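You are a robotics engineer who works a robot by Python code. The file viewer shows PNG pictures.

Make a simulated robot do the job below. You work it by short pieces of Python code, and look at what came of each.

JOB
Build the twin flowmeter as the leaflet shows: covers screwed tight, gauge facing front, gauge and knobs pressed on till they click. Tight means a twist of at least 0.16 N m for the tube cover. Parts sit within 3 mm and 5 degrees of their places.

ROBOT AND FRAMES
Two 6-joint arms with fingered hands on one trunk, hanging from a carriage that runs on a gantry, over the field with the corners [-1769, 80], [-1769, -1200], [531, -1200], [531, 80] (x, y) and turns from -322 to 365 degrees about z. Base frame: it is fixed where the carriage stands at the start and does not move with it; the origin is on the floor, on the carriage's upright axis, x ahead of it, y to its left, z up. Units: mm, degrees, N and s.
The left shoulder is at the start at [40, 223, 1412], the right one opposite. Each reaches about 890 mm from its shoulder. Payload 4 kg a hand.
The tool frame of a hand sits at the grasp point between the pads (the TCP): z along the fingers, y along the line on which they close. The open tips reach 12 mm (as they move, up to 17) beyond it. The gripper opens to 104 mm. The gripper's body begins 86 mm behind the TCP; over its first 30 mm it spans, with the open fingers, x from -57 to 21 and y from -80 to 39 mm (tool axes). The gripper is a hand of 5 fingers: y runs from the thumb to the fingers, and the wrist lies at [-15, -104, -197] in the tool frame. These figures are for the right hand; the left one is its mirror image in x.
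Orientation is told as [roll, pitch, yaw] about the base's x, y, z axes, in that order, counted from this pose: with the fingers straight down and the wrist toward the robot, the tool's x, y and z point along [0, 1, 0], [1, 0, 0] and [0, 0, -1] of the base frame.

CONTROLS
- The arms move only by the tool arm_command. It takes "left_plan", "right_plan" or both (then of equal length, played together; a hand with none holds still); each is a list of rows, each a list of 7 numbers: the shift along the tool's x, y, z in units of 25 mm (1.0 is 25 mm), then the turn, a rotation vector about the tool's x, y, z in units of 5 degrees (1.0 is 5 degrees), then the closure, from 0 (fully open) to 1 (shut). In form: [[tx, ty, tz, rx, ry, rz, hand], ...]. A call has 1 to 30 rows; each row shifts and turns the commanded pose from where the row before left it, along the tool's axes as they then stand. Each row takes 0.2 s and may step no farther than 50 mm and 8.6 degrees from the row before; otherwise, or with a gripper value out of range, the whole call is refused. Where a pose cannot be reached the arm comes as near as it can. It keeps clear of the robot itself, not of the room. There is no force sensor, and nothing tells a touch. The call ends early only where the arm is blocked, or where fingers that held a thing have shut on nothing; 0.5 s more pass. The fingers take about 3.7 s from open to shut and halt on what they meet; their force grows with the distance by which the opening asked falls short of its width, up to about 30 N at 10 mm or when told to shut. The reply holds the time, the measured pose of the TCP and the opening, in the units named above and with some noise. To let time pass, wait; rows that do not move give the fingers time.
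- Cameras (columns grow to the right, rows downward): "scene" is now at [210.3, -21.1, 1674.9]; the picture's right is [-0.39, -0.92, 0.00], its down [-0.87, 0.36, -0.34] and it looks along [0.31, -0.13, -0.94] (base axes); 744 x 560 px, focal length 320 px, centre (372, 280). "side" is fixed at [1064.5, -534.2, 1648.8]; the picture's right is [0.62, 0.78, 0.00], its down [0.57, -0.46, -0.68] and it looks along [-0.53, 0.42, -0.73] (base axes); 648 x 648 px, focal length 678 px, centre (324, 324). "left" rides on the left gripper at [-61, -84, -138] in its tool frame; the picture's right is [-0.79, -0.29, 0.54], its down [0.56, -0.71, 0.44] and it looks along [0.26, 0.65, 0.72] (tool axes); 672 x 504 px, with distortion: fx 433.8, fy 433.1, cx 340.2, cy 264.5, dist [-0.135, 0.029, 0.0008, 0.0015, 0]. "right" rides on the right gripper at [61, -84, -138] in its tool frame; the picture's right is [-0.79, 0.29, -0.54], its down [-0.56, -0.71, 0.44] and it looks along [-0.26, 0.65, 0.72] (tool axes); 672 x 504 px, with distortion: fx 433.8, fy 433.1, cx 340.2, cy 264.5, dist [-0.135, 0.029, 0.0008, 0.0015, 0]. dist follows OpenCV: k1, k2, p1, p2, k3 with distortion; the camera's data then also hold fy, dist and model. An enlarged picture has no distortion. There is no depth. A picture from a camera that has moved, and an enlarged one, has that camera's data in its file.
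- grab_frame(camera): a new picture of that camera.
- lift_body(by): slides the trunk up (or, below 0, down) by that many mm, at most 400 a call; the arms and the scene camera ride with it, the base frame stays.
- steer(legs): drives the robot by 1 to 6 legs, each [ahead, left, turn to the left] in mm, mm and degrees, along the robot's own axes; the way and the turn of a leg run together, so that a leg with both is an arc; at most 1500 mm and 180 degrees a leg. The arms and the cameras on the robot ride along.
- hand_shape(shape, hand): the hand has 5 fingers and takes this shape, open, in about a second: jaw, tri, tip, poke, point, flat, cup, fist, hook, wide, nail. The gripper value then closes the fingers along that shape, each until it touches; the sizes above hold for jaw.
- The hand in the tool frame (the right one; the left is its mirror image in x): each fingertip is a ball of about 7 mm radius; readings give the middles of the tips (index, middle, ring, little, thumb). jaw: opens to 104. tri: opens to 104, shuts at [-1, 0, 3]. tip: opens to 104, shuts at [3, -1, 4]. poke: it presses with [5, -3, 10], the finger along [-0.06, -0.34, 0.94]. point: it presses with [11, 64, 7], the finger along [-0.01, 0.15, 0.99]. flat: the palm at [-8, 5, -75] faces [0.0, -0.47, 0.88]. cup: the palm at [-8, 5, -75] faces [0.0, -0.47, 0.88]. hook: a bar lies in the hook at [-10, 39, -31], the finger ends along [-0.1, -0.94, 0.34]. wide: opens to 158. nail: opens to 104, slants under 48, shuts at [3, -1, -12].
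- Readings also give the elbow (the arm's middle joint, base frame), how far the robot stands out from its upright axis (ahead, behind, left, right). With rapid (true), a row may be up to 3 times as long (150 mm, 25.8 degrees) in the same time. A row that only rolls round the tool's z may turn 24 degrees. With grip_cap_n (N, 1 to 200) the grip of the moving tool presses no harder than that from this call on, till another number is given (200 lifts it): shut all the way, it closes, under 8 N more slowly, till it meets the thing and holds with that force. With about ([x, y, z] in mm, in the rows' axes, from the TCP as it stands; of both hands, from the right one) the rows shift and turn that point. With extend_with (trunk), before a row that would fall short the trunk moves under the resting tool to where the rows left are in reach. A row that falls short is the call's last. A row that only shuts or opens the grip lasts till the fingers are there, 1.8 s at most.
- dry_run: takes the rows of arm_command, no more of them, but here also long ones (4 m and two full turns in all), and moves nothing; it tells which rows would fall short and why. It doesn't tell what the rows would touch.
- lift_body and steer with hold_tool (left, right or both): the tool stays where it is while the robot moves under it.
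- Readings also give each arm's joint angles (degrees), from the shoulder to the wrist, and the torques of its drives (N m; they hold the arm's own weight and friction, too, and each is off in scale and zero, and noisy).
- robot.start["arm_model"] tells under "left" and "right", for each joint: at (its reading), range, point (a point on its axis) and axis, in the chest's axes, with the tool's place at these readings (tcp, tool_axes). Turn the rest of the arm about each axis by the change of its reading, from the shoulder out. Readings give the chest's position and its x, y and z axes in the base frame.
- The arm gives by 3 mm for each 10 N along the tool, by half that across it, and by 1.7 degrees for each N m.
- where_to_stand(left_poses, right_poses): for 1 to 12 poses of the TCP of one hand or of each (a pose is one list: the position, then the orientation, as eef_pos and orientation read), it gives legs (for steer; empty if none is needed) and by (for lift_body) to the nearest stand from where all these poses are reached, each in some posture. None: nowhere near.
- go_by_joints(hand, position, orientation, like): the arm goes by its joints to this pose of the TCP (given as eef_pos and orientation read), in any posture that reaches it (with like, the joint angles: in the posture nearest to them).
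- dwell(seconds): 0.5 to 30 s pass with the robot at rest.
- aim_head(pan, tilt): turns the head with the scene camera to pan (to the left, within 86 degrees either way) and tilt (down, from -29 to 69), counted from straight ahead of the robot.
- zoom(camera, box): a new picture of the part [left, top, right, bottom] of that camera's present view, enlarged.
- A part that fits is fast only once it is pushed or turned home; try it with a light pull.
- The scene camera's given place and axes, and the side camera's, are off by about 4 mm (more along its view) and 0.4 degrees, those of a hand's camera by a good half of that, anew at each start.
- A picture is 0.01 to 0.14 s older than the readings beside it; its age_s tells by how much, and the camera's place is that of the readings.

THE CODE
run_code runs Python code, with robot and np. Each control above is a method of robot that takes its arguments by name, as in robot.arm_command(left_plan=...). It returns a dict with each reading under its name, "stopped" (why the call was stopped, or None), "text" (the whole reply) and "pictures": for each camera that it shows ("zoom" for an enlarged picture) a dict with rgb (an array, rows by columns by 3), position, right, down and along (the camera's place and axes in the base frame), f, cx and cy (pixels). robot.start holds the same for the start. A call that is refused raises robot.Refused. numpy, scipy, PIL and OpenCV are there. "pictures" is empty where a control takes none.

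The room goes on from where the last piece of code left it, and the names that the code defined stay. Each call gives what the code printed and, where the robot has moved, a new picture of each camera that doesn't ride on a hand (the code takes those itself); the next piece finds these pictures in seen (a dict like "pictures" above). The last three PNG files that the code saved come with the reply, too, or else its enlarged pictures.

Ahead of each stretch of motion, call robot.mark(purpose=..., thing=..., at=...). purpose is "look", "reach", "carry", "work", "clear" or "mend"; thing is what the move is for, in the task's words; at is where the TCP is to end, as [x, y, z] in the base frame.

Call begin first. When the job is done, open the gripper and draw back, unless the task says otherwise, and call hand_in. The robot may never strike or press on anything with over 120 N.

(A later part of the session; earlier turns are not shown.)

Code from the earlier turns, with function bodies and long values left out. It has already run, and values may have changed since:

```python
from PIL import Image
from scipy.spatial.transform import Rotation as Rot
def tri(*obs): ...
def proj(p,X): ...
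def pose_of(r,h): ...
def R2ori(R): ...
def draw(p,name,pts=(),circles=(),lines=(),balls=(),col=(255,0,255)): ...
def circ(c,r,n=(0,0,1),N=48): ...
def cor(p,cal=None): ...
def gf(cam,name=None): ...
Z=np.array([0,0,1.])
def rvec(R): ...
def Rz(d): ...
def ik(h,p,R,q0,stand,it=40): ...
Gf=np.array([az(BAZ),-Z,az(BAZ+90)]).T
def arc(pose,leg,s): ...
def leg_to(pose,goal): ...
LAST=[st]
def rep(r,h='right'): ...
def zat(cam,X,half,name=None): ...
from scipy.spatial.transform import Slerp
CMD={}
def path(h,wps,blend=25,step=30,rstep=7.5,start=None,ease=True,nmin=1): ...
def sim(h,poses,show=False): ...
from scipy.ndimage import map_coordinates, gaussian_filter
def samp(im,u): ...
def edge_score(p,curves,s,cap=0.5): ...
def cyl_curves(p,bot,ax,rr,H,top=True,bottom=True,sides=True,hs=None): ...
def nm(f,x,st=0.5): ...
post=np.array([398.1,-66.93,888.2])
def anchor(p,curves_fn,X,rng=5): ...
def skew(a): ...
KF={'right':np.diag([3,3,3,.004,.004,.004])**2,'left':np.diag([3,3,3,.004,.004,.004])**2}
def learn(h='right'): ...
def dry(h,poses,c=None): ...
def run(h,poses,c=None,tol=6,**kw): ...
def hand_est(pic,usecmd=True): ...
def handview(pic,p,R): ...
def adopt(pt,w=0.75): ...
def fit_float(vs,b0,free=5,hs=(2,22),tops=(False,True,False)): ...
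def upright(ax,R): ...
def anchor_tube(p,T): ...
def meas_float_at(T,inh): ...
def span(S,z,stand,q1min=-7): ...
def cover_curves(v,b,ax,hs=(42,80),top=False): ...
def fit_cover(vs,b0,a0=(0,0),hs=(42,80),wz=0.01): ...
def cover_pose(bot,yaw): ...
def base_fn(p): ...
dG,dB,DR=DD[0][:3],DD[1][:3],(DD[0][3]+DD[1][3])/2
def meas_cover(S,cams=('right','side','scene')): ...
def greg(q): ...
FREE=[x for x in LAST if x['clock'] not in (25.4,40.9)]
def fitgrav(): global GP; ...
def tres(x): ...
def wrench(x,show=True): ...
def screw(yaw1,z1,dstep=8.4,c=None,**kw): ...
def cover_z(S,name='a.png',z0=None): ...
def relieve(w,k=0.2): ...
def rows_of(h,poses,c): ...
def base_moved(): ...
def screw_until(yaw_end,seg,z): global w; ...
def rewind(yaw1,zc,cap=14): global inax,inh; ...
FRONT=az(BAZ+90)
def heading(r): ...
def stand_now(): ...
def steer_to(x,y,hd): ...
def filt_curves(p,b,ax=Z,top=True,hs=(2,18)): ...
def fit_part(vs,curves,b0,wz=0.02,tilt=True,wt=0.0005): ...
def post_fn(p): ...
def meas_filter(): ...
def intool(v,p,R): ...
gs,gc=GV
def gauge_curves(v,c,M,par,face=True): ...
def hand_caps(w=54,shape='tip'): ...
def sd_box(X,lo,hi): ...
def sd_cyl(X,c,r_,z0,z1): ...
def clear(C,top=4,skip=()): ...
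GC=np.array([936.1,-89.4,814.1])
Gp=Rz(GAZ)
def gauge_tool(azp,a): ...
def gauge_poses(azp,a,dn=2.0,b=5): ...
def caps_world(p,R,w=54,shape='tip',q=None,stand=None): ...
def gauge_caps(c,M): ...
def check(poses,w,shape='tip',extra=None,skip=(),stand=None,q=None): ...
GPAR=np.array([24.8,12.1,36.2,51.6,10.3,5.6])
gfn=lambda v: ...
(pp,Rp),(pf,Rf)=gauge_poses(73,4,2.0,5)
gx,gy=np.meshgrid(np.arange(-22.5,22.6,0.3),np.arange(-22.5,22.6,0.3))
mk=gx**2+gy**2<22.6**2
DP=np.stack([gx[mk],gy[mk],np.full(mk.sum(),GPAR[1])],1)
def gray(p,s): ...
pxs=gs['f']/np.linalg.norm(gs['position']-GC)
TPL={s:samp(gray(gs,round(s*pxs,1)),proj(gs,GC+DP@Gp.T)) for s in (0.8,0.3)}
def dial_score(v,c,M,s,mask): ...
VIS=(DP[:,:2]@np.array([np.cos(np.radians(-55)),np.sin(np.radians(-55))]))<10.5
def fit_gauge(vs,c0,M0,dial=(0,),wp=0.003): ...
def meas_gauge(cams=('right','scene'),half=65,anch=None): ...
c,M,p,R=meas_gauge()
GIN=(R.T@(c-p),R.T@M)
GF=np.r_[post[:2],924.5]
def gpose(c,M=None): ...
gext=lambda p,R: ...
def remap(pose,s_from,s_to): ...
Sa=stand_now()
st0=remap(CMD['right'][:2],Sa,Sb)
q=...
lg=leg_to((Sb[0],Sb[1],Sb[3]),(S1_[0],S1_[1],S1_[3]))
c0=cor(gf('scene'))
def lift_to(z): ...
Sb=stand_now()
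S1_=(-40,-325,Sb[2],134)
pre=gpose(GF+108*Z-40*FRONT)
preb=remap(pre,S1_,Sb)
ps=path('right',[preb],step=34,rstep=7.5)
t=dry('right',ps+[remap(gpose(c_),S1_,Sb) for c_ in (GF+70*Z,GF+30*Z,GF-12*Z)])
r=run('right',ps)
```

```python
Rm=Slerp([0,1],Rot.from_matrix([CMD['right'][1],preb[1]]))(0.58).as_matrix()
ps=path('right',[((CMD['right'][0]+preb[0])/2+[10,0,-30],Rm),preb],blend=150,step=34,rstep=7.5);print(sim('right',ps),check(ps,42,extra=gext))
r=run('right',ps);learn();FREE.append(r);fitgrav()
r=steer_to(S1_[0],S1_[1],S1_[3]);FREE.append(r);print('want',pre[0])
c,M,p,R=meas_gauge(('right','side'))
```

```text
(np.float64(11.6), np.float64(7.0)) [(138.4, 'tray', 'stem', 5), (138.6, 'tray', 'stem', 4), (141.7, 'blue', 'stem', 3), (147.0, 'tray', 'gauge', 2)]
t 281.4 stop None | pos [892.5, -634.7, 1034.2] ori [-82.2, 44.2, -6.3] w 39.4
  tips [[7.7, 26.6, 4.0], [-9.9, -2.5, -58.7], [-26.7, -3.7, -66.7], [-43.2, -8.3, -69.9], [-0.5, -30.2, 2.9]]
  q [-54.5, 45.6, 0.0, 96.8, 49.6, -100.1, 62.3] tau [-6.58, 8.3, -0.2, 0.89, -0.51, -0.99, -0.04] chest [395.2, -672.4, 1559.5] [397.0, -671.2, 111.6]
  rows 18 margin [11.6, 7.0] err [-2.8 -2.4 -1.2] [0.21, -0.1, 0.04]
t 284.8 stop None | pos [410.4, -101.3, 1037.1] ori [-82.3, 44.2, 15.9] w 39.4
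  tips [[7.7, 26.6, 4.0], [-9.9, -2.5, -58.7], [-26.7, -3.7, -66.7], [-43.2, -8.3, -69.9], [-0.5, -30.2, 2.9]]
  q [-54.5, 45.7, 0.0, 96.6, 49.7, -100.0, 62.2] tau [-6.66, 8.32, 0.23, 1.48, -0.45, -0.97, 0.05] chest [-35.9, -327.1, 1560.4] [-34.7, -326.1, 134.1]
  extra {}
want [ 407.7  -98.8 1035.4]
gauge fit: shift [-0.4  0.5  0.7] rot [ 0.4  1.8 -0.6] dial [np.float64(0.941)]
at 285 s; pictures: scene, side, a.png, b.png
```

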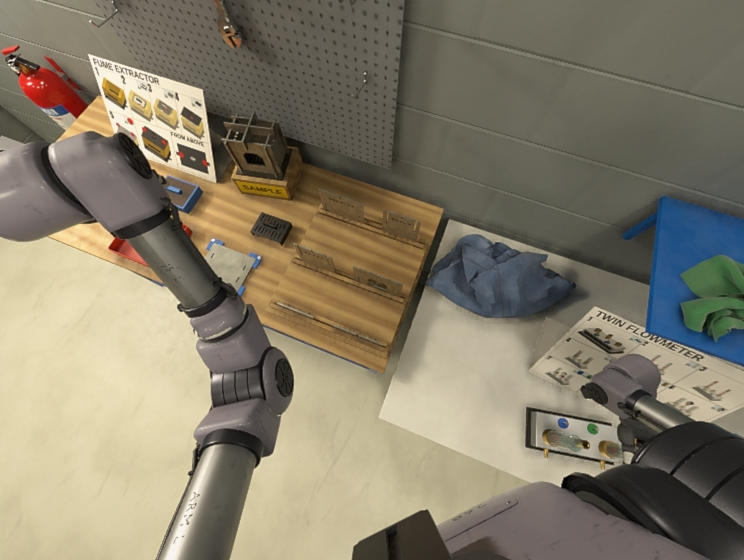

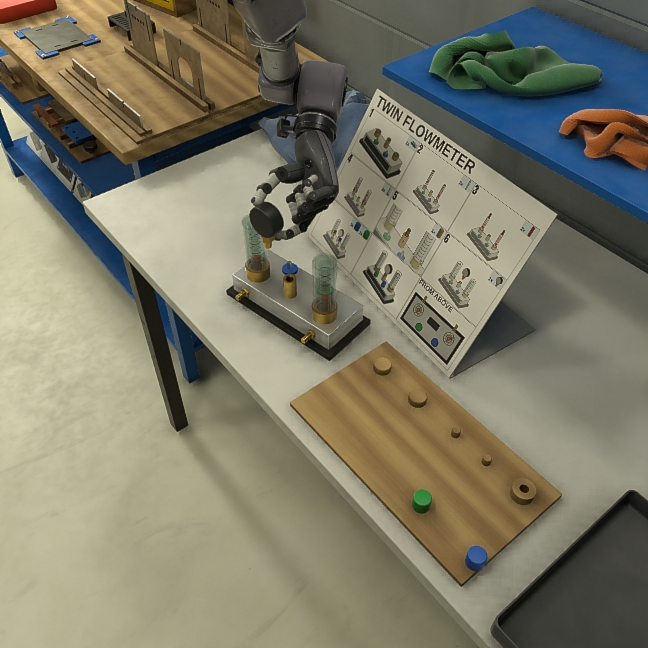

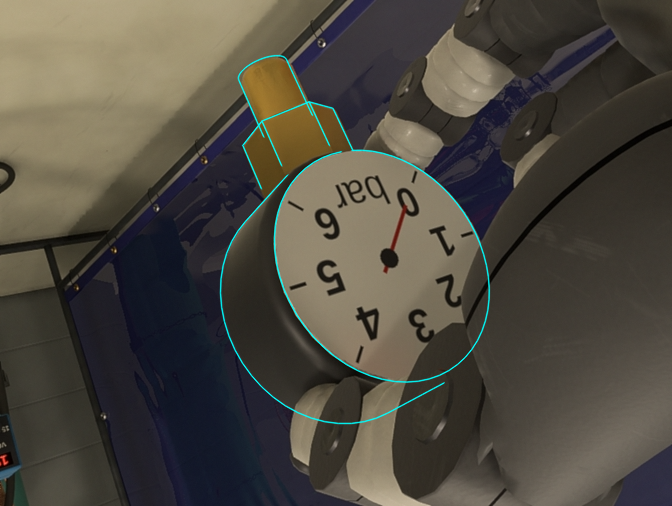

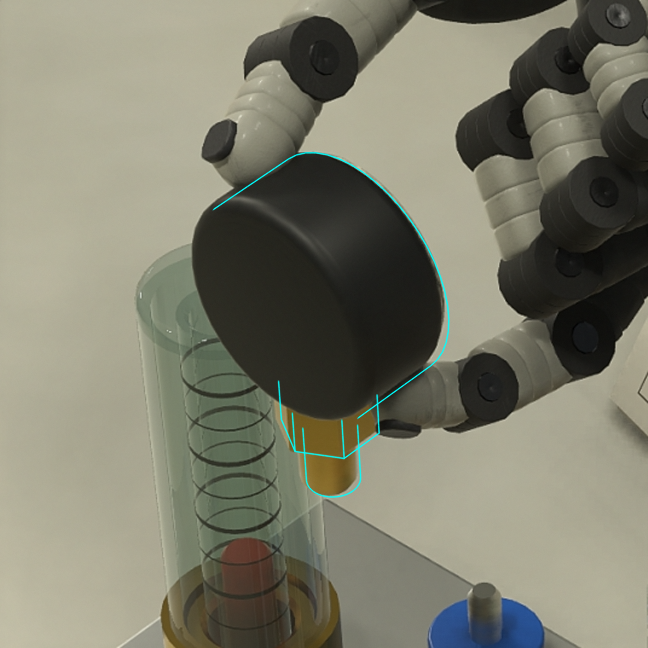

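```python
def sil(v,c,n,rr,ht,fil,N=64):
    d=c-v['position'];D=np.linalg.norm(d);d=d/D;m0=circ([0,0,0],1,d,N);m=m0
    for k in range(3):
        mn=m@n;mr=m-np.outer(mn,n);mr/=np.linalg.norm(mr,axis=1)[:,None]+1e-9
        X=(rr-fil)*mr+(ht-fil)*np.outer(np.sign(mn),n)+fil*m;h=(X*m).sum(1)/D
        m=m0*np.sqrt(1-h*h)[:,None]-np.outer(h,d)
    X=np.vstack([X,X[:1]]);L=np.r_[0,np.cumsum(np.linalg.norm(np.diff(X,axis=0),axis=1))];s=np.linspace(0,L[-1],90)
    return c+np.stack([np.interp(s,L,X[:,k]) for k in range(3)],1)
def gauge_curves(v,c,M,par,face=True):
    l,s,n=M.T;rr,ht,h1,h2,hr,sr=par
    cs=[circ(c+ht*n,rr-1.5,n,60)] if face else []
    cs.append(sil(v,c,n,rr,ht-0.2,2.5))
    cs+=cyl_curves(v,c+(h2-1)*s,-s,sr,h2-1-h1,top=False,hs=(0,h2-1-h1-(0 if face else 4)))
    hx=[hr*(np.cos(np.radians(a))*n+np.sin(np.radians(a))*l) for a in range(0,360,60)];vw=(v['position']-c)/np.linalg.norm(v['position']-c)
    for i in range(6):
        if max((hx[i]+hx[i-1])@vw,(hx[i]+hx[(i+1)%6])@vw)>0: cs.append(c+hx[i]+np.outer(np.linspace(rr+3,h1,6),s))
        if (hx[i]+hx[i-1])@vw>0: cs.append(c+h1*s+np.linspace(hx[i-1],hx[i],6))
    return cs
def fit_gauge_rel(vs,c0,M0):
    """shared orientation; the hand view has a translation of its own"""
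    d=c0-vs[1]['position'];d/=np.linalg.norm(d)
    un=lambda x:(c0+x[:3],Rot.from_rotvec(x[3:6],degrees=True).as_matrix()@M0,c0+x[6:]);x=np.zeros(9)
    def f(x,s,e):
        c,M,c2=un(x);return -edge_score(vs[0],gauge_curves(vs[0],c,M,GPAR),e)-2*dial_score(vs[0],c,M,s,VIS)-edge_score(vs[1],gauge_curves(vs[1],c2,M,GPAR,False),e)+0.002*x[:3]@x[:3]+0.05*((x[6:]-x[:3])@d)**2
    for s,e in ((0.8,2.5),(0.3,1.5),(0.3,1.2),(0.3,1.2)): x,fv=nm(lambda x:f(x,s,e),x,s*1.5)
    print('fit',x,round(dial_score(vs[0],*un(x)[:2],0.3,VIS),3));return un(x)
V=[zat(k,c-8*Z,65) for k in ('right','side')];vs=[handview(V[0],p,R),cor(V[1])]
c,M,c2=fit_gauge_rel(vs,c,M);GIN=(R.T@(c-p),R.T@M);print('turn still needed',np.degrees(rvec(Gf@M.T)),'side says hand is off by',c2-c)
adopt(p+c2-c,0.8)
ps=path('right',[gpose(GF+72*Z-3*FRONT),gpose(GF+45*Z),gpose(GF+25*Z)],[25,10],step=14);print(sim('right',ps),check(ps,42,extra=gext,skip=('post',)))
r=run('right',ps);learn();FREE.append(r);fitgrav()
V=[zat(k,post+20*Z,hf) for k,hf in (('right',75),('side',75),('scene',100))];p,R=hand_est(V[0]);vs=[handview(V[0],p,R),cor(V[1]),cor(V[2])]
for v,n in zip(vs,'abc'): draw(v,n+'.png',lines=gauge_curves(v,p+R@GIN[0],R@GIN[1],GPAR,n=='a')+cyl_curves(v,post-36*Z,Z,10.94,36),col=(0,255,255))
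```

```text
fit [-0.8  0.8  0.3 -0.3 -0.6 -0.1 -1.4 -0.2  0. ] 0.973
turn still needed [-0.2 -1.2  0.7] side says hand is off by [-0.6 -1.  -0.3]
(np.float64(10.4), np.float64(4.8)) [(24.9, 'covG', 'index', 3), (25.5, 'covG', 'ring', 7), (25.5, 'covG', 'ring', 8), (25.6, 'covG', 'index', 4)]
t 287.0 stop None | pos [398.9, -60.3, 951.8] ori [-83.0, 43.2, 16.3] w 39.4
  tips [[7.7, 26.6, 4.0], [-9.9, -2.5, -58.7], [-26.7, -3.7, -66.7], [-43.2, -8.3, -69.9], [-0.6, -29.7, 2.2]]
  q [-28.9, 31.2, 0.0, 64.7, 28.7, -100.5, 44.4] tau [-4.09, 10.82, -0.38, 1.16, -0.89, -0.97, 0.06] chest [-36.2, -327.0, 1560.4] [-35.1, -325.9, 134.1]
  rows 9 margin [10.4, 4.8] err [-2.4  0.5  0.4] [0.06, 0.06, 0.25]
at 287 s; pictures: scene, side, a.png, b.png, c.png
```

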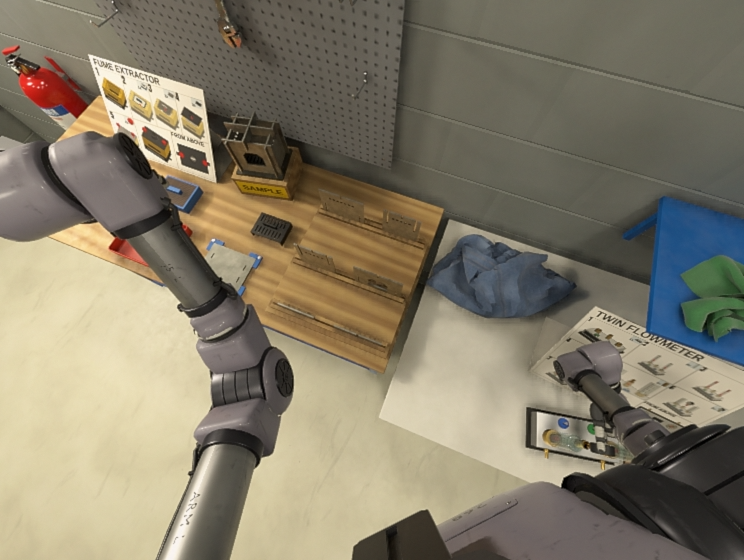

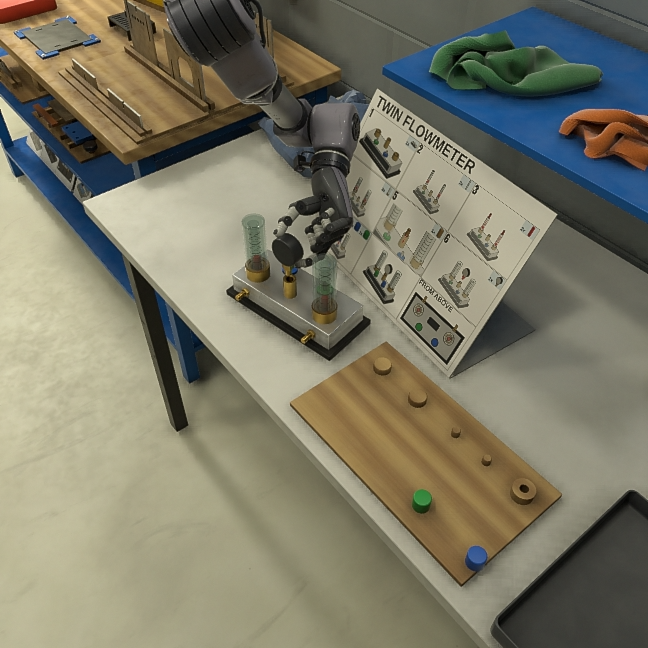

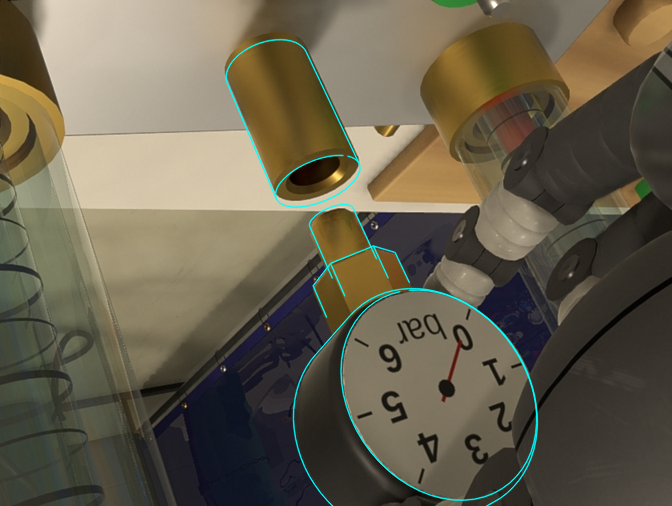

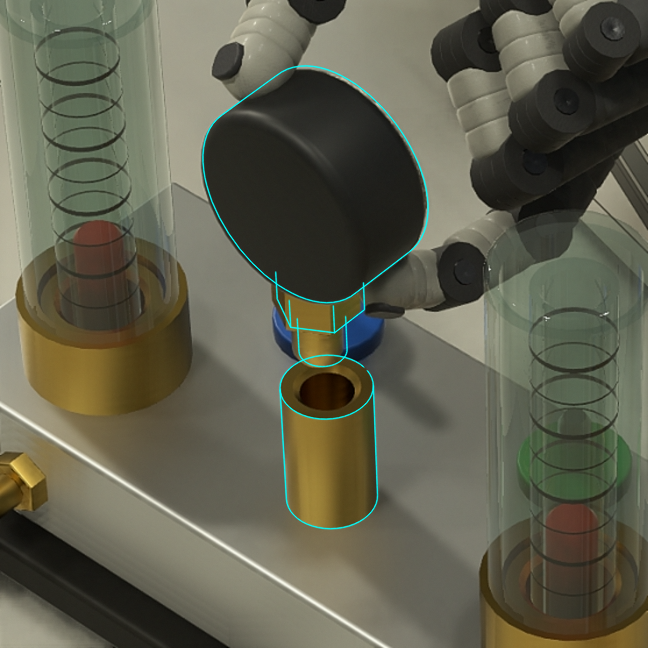

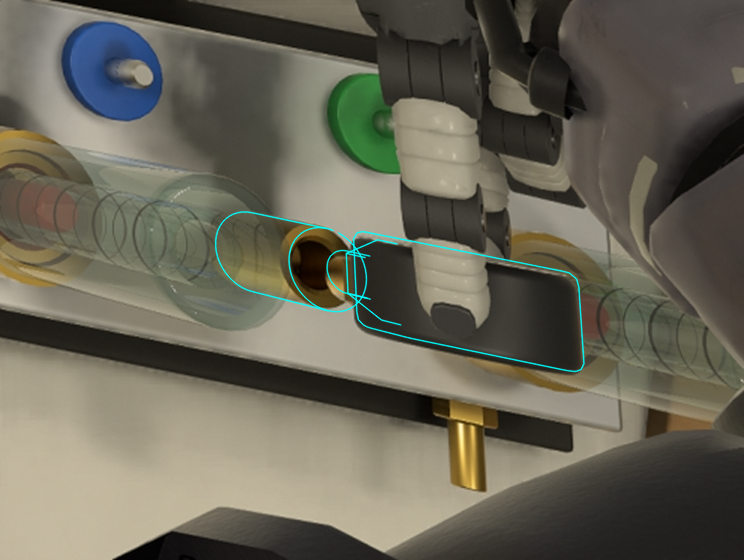

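```python
def post_only(v):
    cs=cyl_curves(v,post-36*Z,Z,10.94,36)
    return cs+[circ(dB,DR),circ(post,8.1)] if v['cam']=='scene' else cs
def meas_gauge2(c0=None):
    V=[zat(k,post+20*Z,hf) for k,hf in (('right',78),('side',75),('scene',100))];p,R=hand_est(V[0]);v0=handview(V[0],p,R)
    vs=[anchor(v,post_only,post,3.5) for v in (v0,cor(V[1]),cor(V[2]))];p=p+vs[0]['position']-v0['position']
    c,M=fit_gauge(vs,p+R@GIN[0],R@GIN[1])
    tip=c+51.6*M[:,1];print('stem tip - post top',tip-post,'centre - goal',c-GF,'turn needed',np.degrees(rvec(Gf@M.T)))
    for v,n in zip(vs,'abc'): draw(v,n+'.png',lines=gauge_curves(v,c,M,GPAR,n=='a')+post_only(v),col=(0,255,255))
    return c,M,p,R
c,M,p,R=meas_gauge2()
```

```text
anchor right [0.28, -0.82, 1.48] 1.47
  anchor side [-0.04, -0.05, 0.01] 1.11
  anchor scene [1.95, 0.0, 1.18] 1.11
gauge fit: shift [ 1.3 -0.9 -0.1] rot [-0.3  0.7  0.3] dial [np.float64(0.942)]
stem tip - post top [-0.3 -1.7 11.1] centre - goal [ 0.4 -1.5 26.4] turn needed [ 0.3 -0.8 -0.5]
at 287 s; pictures: a.png, b.png, c.png
```

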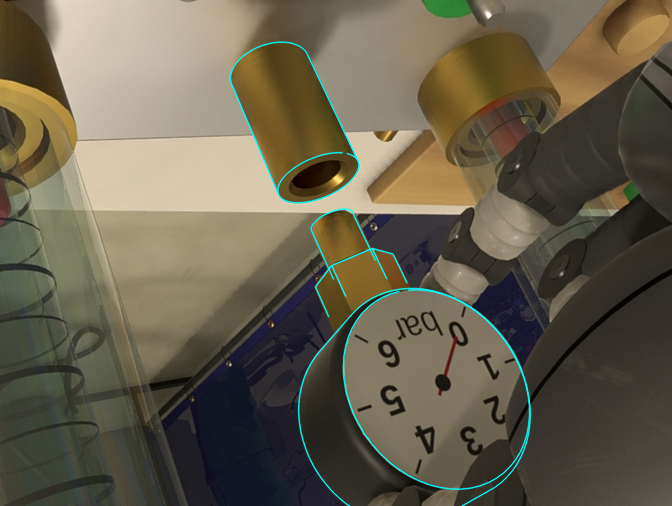

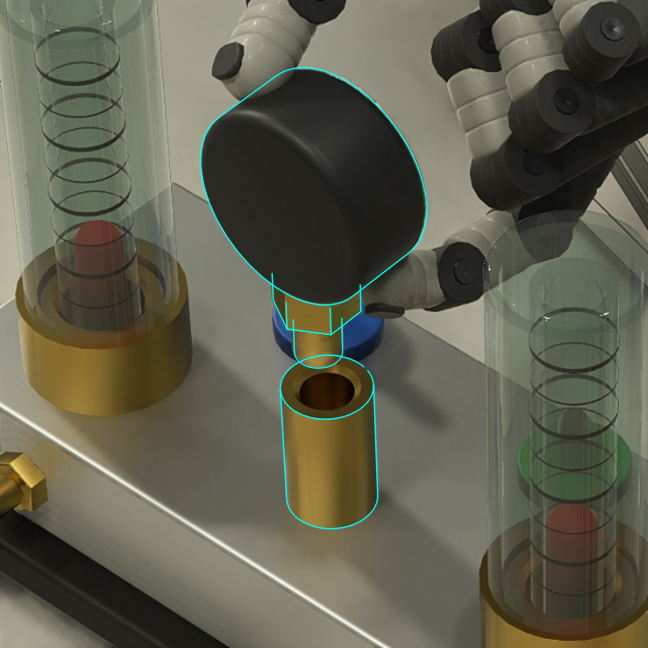

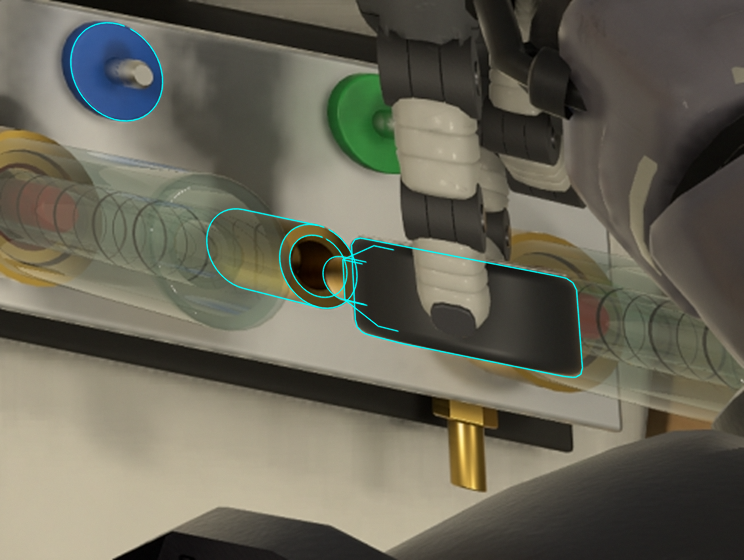

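```python
GIN=(R.T@(c-p),R.T@M);CMD['right'][0]=p.copy();CMD['right'][1]=Rot.from_matrix([R,CMD['right'][1]]).mean().as_matrix()
r=run('right',[gpose(GF+d*Z) for d in (24,20.5,17.5,15,12.5,10,8)]);w=wrench(r)
c,M,p,R=meas_gauge2()
```

```text
t 288.8 stop None | pos [401.8, -59.0, 932.1] ori [-82.9, 42.3, 15.8] w 39.7
  tips [[7.7, 26.6, 4.0], [-9.9, -2.5, -58.7], [-26.7, -3.7, -66.7], [-43.2, -8.3, -69.9], [-0.6, -29.7, 2.2]]
  q [-23.8, 29.1, 0.0, 55.9, 25.1, -97.4, 42.4] tau [-2.97, 10.3, -0.1, 0.88, -1.11, -0.88, -0.04] chest [-36.3, -327.0, 1560.4] [-35.1, -325.9, 134.1]
  rows 7 margin [14.4, 1.4] err [ 1.8  0.9 -2.5] [0.05, -0.06, 0.01]
  force [ 0.3 -0.3 -0.4] moment [0.02, -0.06, 0.27] sd Fz,Mz 0.8 0.16 tau res [-0.16, -0.09, -0.09, -0.26, 0.08, -0.07]
  anchor right [0.34, -0.4, 1.28] 1.24
  anchor side [-0.04, -0.04, 0.01] 1.1
  anchor scene [2.03, -0.01, 1.22] 0.93
gauge fit: shift [-0.3  0.3  0.3] rot [-0.   0.5 -0.2] dial [np.float64(0.931)]
stem tip - post top [ 0.6  0.3 -7.4] centre - goal [1.  0.3 7.9] turn needed [-0.  -0.4  0.2]
at 289 s; pictures: scene, side, a.png, b.png, c.png
```

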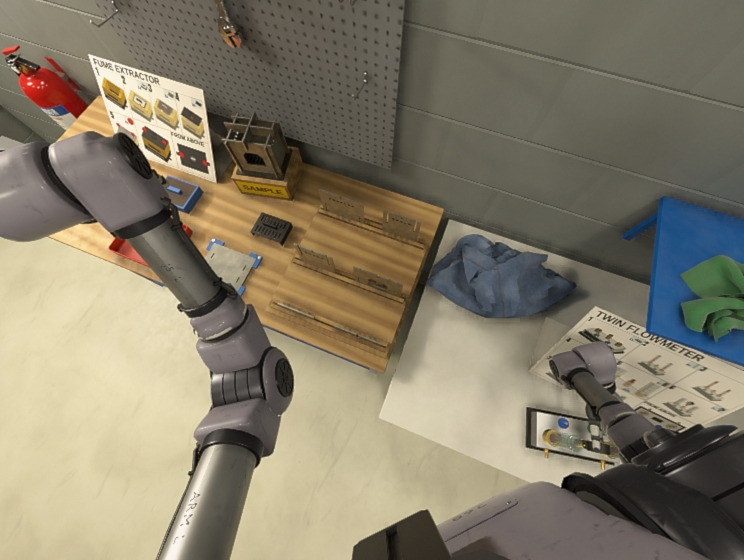

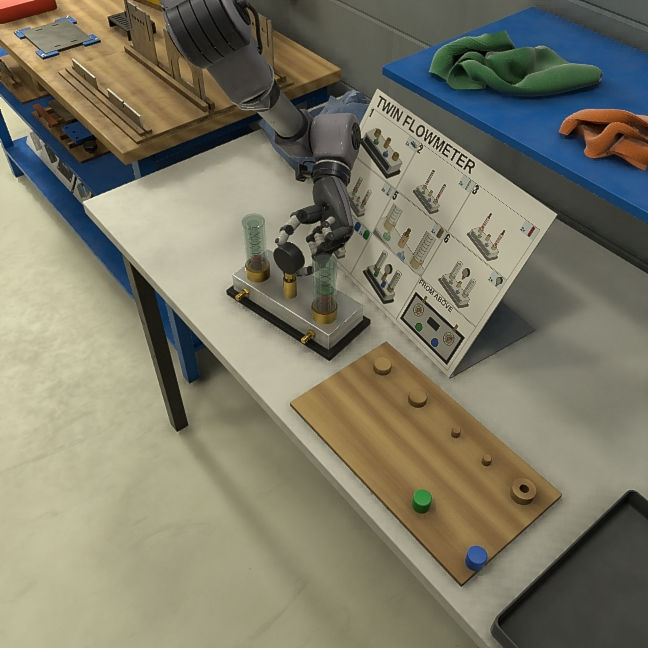

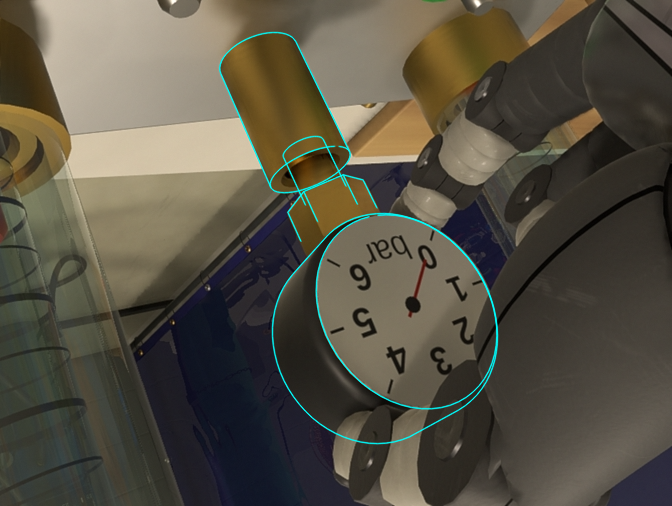

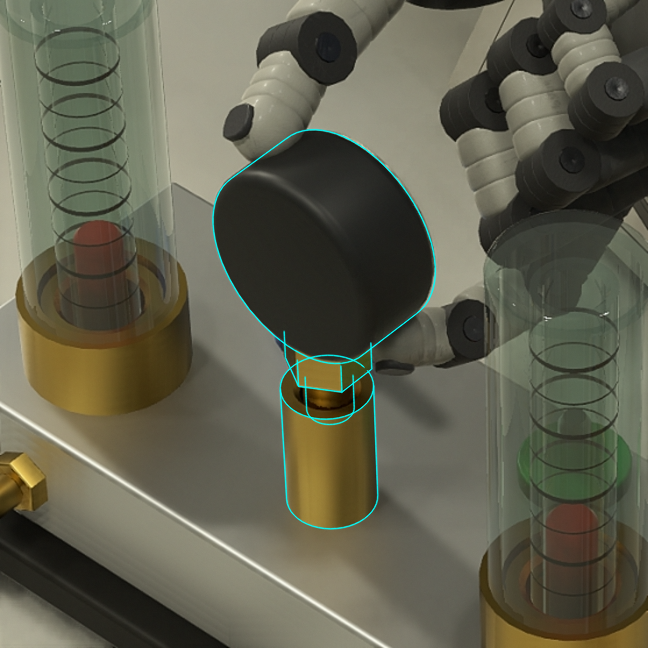

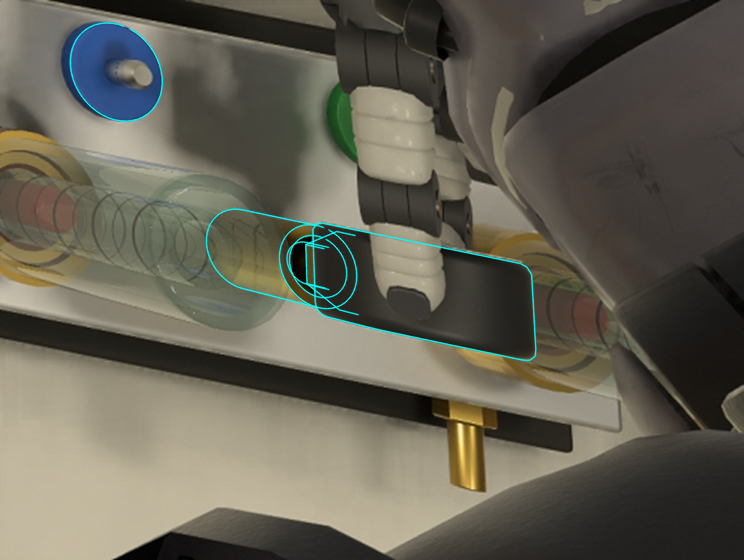

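```python
robot.mark(purpose='work',thing='gauge',at=[float(v) for v in gpose(GF)[0]])
GO=GF+[-0.7,-0.3,0]
r=run('right',[gpose(GO+d*Z) for d in (6,4,2,0.5,-1,-2)]);w=wrench(r)
c,M,p,R=meas_gauge2()
```

```text
t 290.3 stop None | pos [400.6, -58.5, 924.7] ori [-83.1, 42.2, 15.6] w 38.4
  tips [[8.2, 25.5, 4.9], [-9.9, -2.5, -58.7], [-26.7, -3.7, -66.7], [-43.2, -8.3, -69.9], [-1.5, -31.3, 3.3]]
  q [-21.4, 28.1, 0.0, 51.5, 23.3, -95.7, 41.1] tau [-0.78, 9.5, 0.21, 1.58, -0.76, 0.42, 0.23] chest [-36.1, -327.0, 1560.5] [-35.1, -325.9, 134.1]
  rows 6 margin [17.5, 1.0] err [1.3 1.7 0.1] [-0.06, -0.19, -0.06]
  force [-0.   1.3 -6.3] moment [0.01, -0.05, 0.14] sd Fz,Mz 0.8 0.16 tau res [1.68, -0.94, 0.77, 0.09, 1.38, 0.2]
  anchor right [0.35, -0.69, 2.09] 1.21
  anchor side [-0.02, -0.03, -0.0] 1.0
  anchor scene [2.02, 0.03, 1.22] 0.76
gauge fit: shift [-0.5  0.   1.3] rot [ 0.3  0.6 -0.4] dial [np.float64(0.95)]
stem tip - post top [ -0.2   0.1 -14.5] centre - goal [ 0.3 -0.1  0.8] turn needed [-0.3 -0.5  0.4]
at 290 s; pictures: scene, side, a.png, b.png, c.png
```

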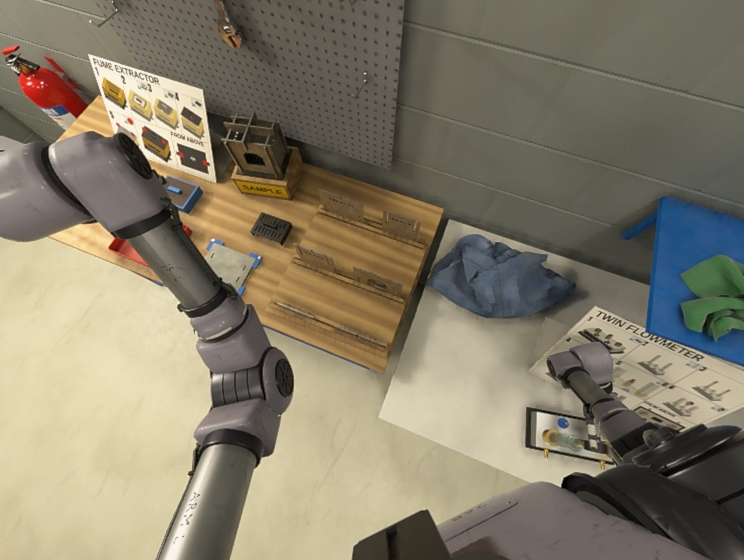

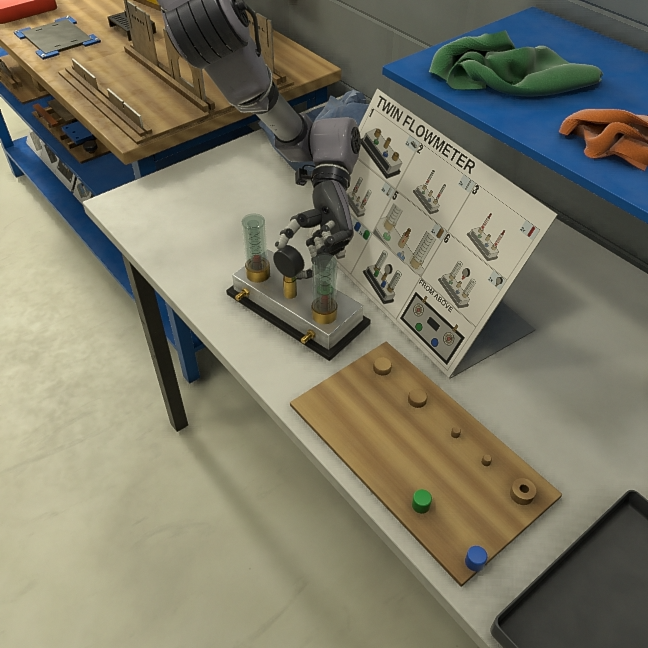

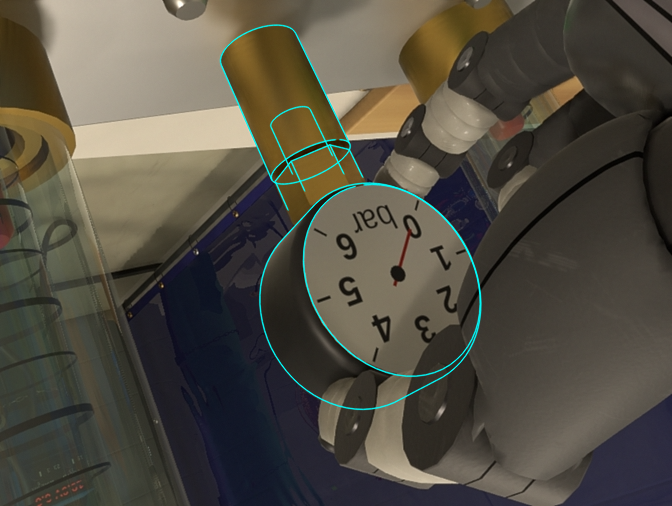

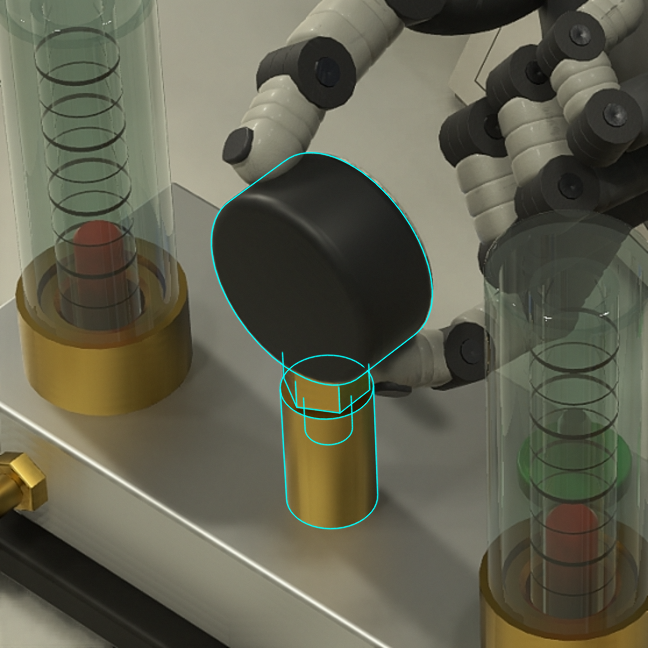

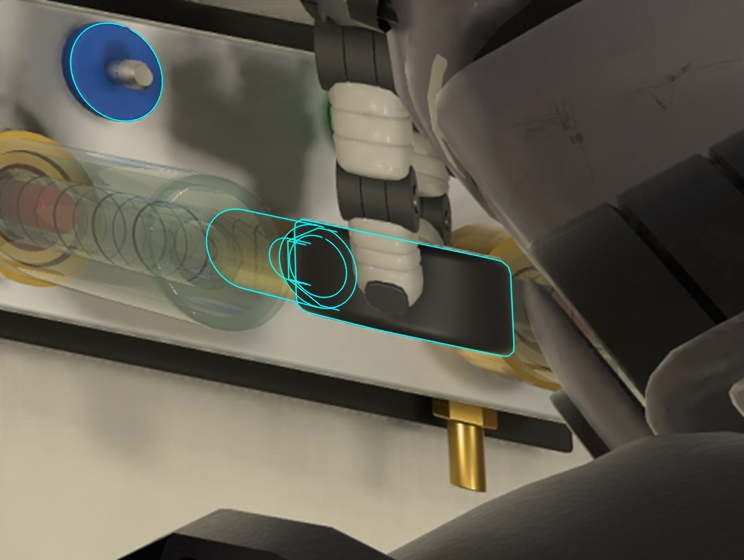

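```python
zat('right',post,25,'j0.png');J0=zat('side',post+15*Z,45,'k0.png')
r=run('right',[gpose(GO+d*Z) for d in (-3.2,-4.4,-5.5,-6.5)],grip_cap_n=26,tol=8);w=wrench(r)
c,M,p,R=meas_gauge2()
zat('right',post,25,'j1.png');J1=zat('side',post+15*Z,45,'k1.png')
def pair(a,b,o):
    A,B=Image.open(a),Image.open(b);W=Image.new('RGB',(A.width+B.width,A.height));W.paste(A,(0,0));W.paste(B,(A.width,0));W.save(o)
pair('j0.png','j1.png','b.png');pair('k0.png','k1.png','c.png')
```

```text
t 291.2 stop None | pos [401.4, -58.8, 922.3] ori [-83.5, 42.1, 15.5] w 35.7
  tips [[7.3, 23.6, 4.5], [-9.9, -2.5, -58.7], [-26.7, -3.7, -66.7], [-43.2, -8.3, -69.9], [-1.4, -32.9, 3.0]]
  q [-20.4, 27.8, 0.0, 49.7, 22.8, -95.1, 40.5] tau [-0.84, 7.94, -0.24, 1.52, -0.13, 1.57, 0.44] chest [-35.9, -326.6, 1560.5] [-35.2, -325.8, 134.1]
  rows 4 margin [19.5, 0.6] err [2.1 1.4 2.2] [-0.32, -0.37, 0.11]
  force [  1.4   0.4 -12.9] moment [-0.01, 0.04, -0.1] sd Fz,Mz 0.8 0.16 tau res [1.46, -2.54, 0.77, 0.72, 2.53, 0.41]
  anchor right [0.79, -0.64, 3.06] 1.22
  anchor side [-0.01, -0.03, -0.0] 0.99
  anchor scene [2.08, -0.04, 1.25] 0.77
gauge fit: shift [-1.6 -0.2  3.4] rot [ 0.5  0.7 -0.5] dial [np.float64(0.939)]
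stem tip - post top [ -0.1   0.1 -14.5] centre - goal [ 0.3 -0.2  0.8] turn needed [-0.3 -0.4  0.4]
at 291 s; pictures: scene, side, k1.png, b.png, c.png
```

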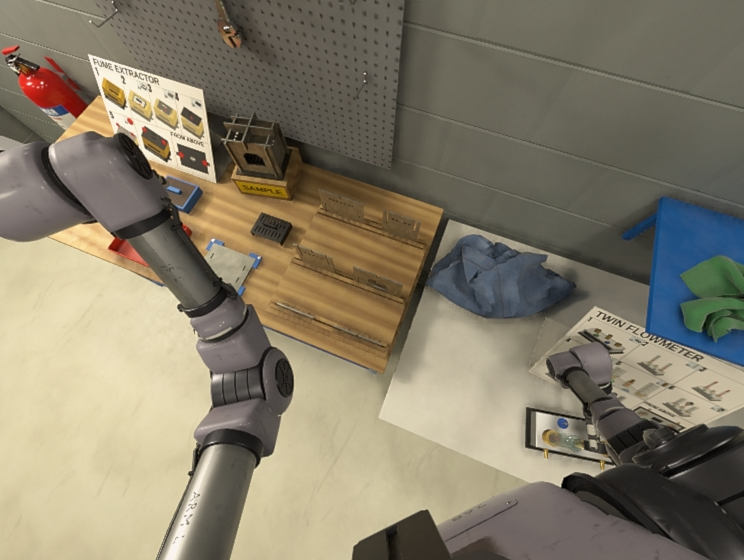

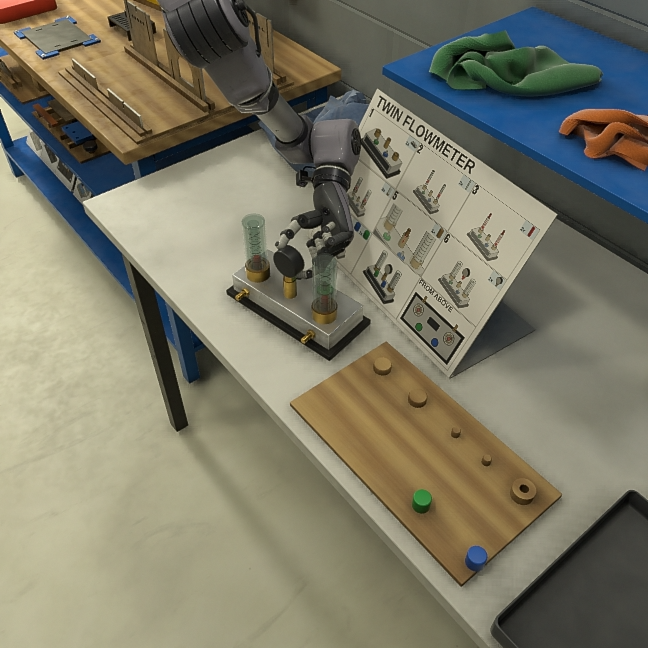

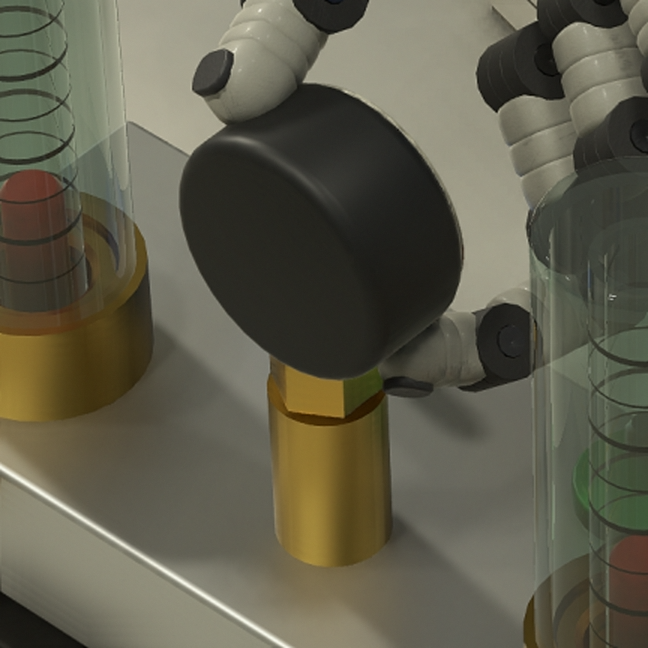

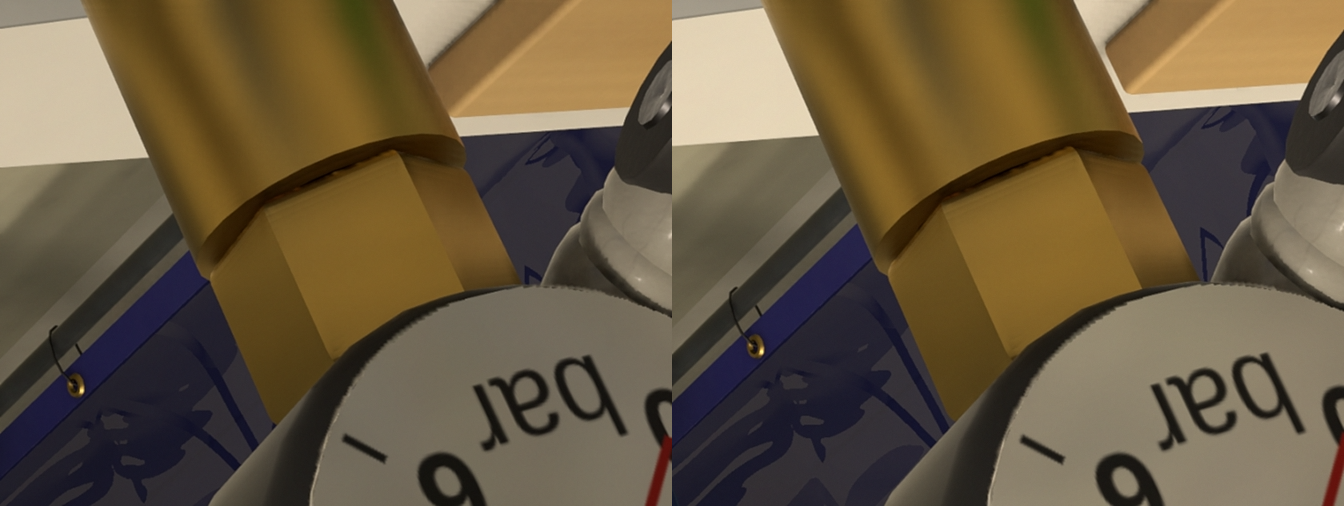

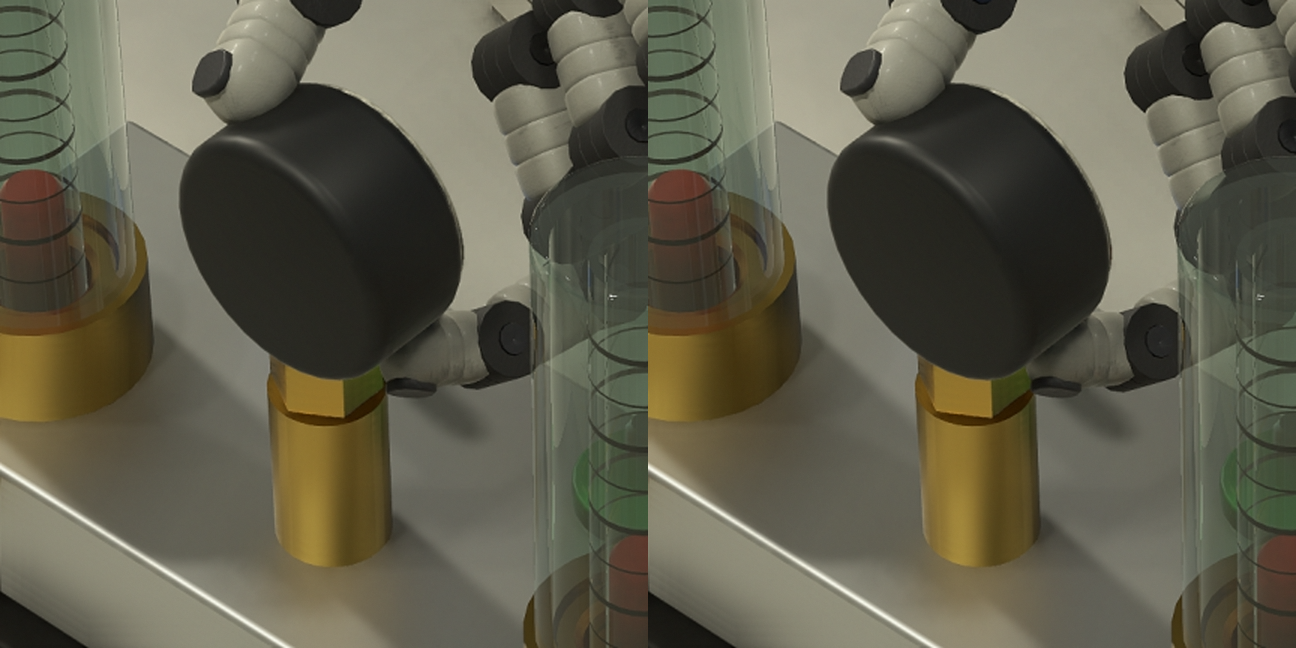

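```python
def gauge_z():
    v=anchor(cor(zat('side',post+20*Z,60)),post_only,post,1.5)
    z=max((edge_score(v,gauge_curves(v,np.r_[cg[:2],z],Mg,GPAR,False),1.2),z) for z in np.arange(920,935,0.05))[1];print('  gauge z',round(z,2));return z
cg,Mg=c.copy(),M.copy();gauge_z()
r=run('right',[gpose(GO+[-0.3,0,d]) for d in (-8,-9.5,-11,-12)],grip_cap_n=30,tol=10);w=wrench(r);zg=gauge_z()
zat('right',post,25,'j0.png');zat('side',post+15*Z,45,'k0.png')
```

```text
anchor side [-0.02, -0.05, -0.01] 0.95
  gauge z 925.4
t 292.3 stop None | pos [403.1, -57.9, 917.0] ori [-84.0, 41.6, 14.9] w 34.2
  tips [[7.1, 19.0, 2.6], [-9.9, -2.5, -58.7], [-26.7, -3.7, -66.7], [-43.2, -8.3, -69.9], [-5.4, -36.6, 2.6]]
  q [-18.4, 27.2, 0.0, 45.9, 21.5, -93.9, 39.8] tau [1.09, 6.64, -0.29, 2.34, 0.08, 2.52, 0.53] chest [-35.8, -326.8, 1560.4] [-35.2, -325.9, 134.1]
  rows 4 margin [20.6, 0.9] err [4.1 2.3 2.4] [-0.55, -0.95, -0.15]
  force [  0.2   1.  -17.1] moment [-0.0, -0.01, 0.16] sd Fz,Mz 0.8 0.16 tau res [3.08, -3.9, 1.75, 0.93, 3.48, 0.5]
  anchor side [-0.02, -0.05, -0.01] 0.96
  gauge z 925.45
at 292 s; pictures: scene, side, j0.png, k0.png
```

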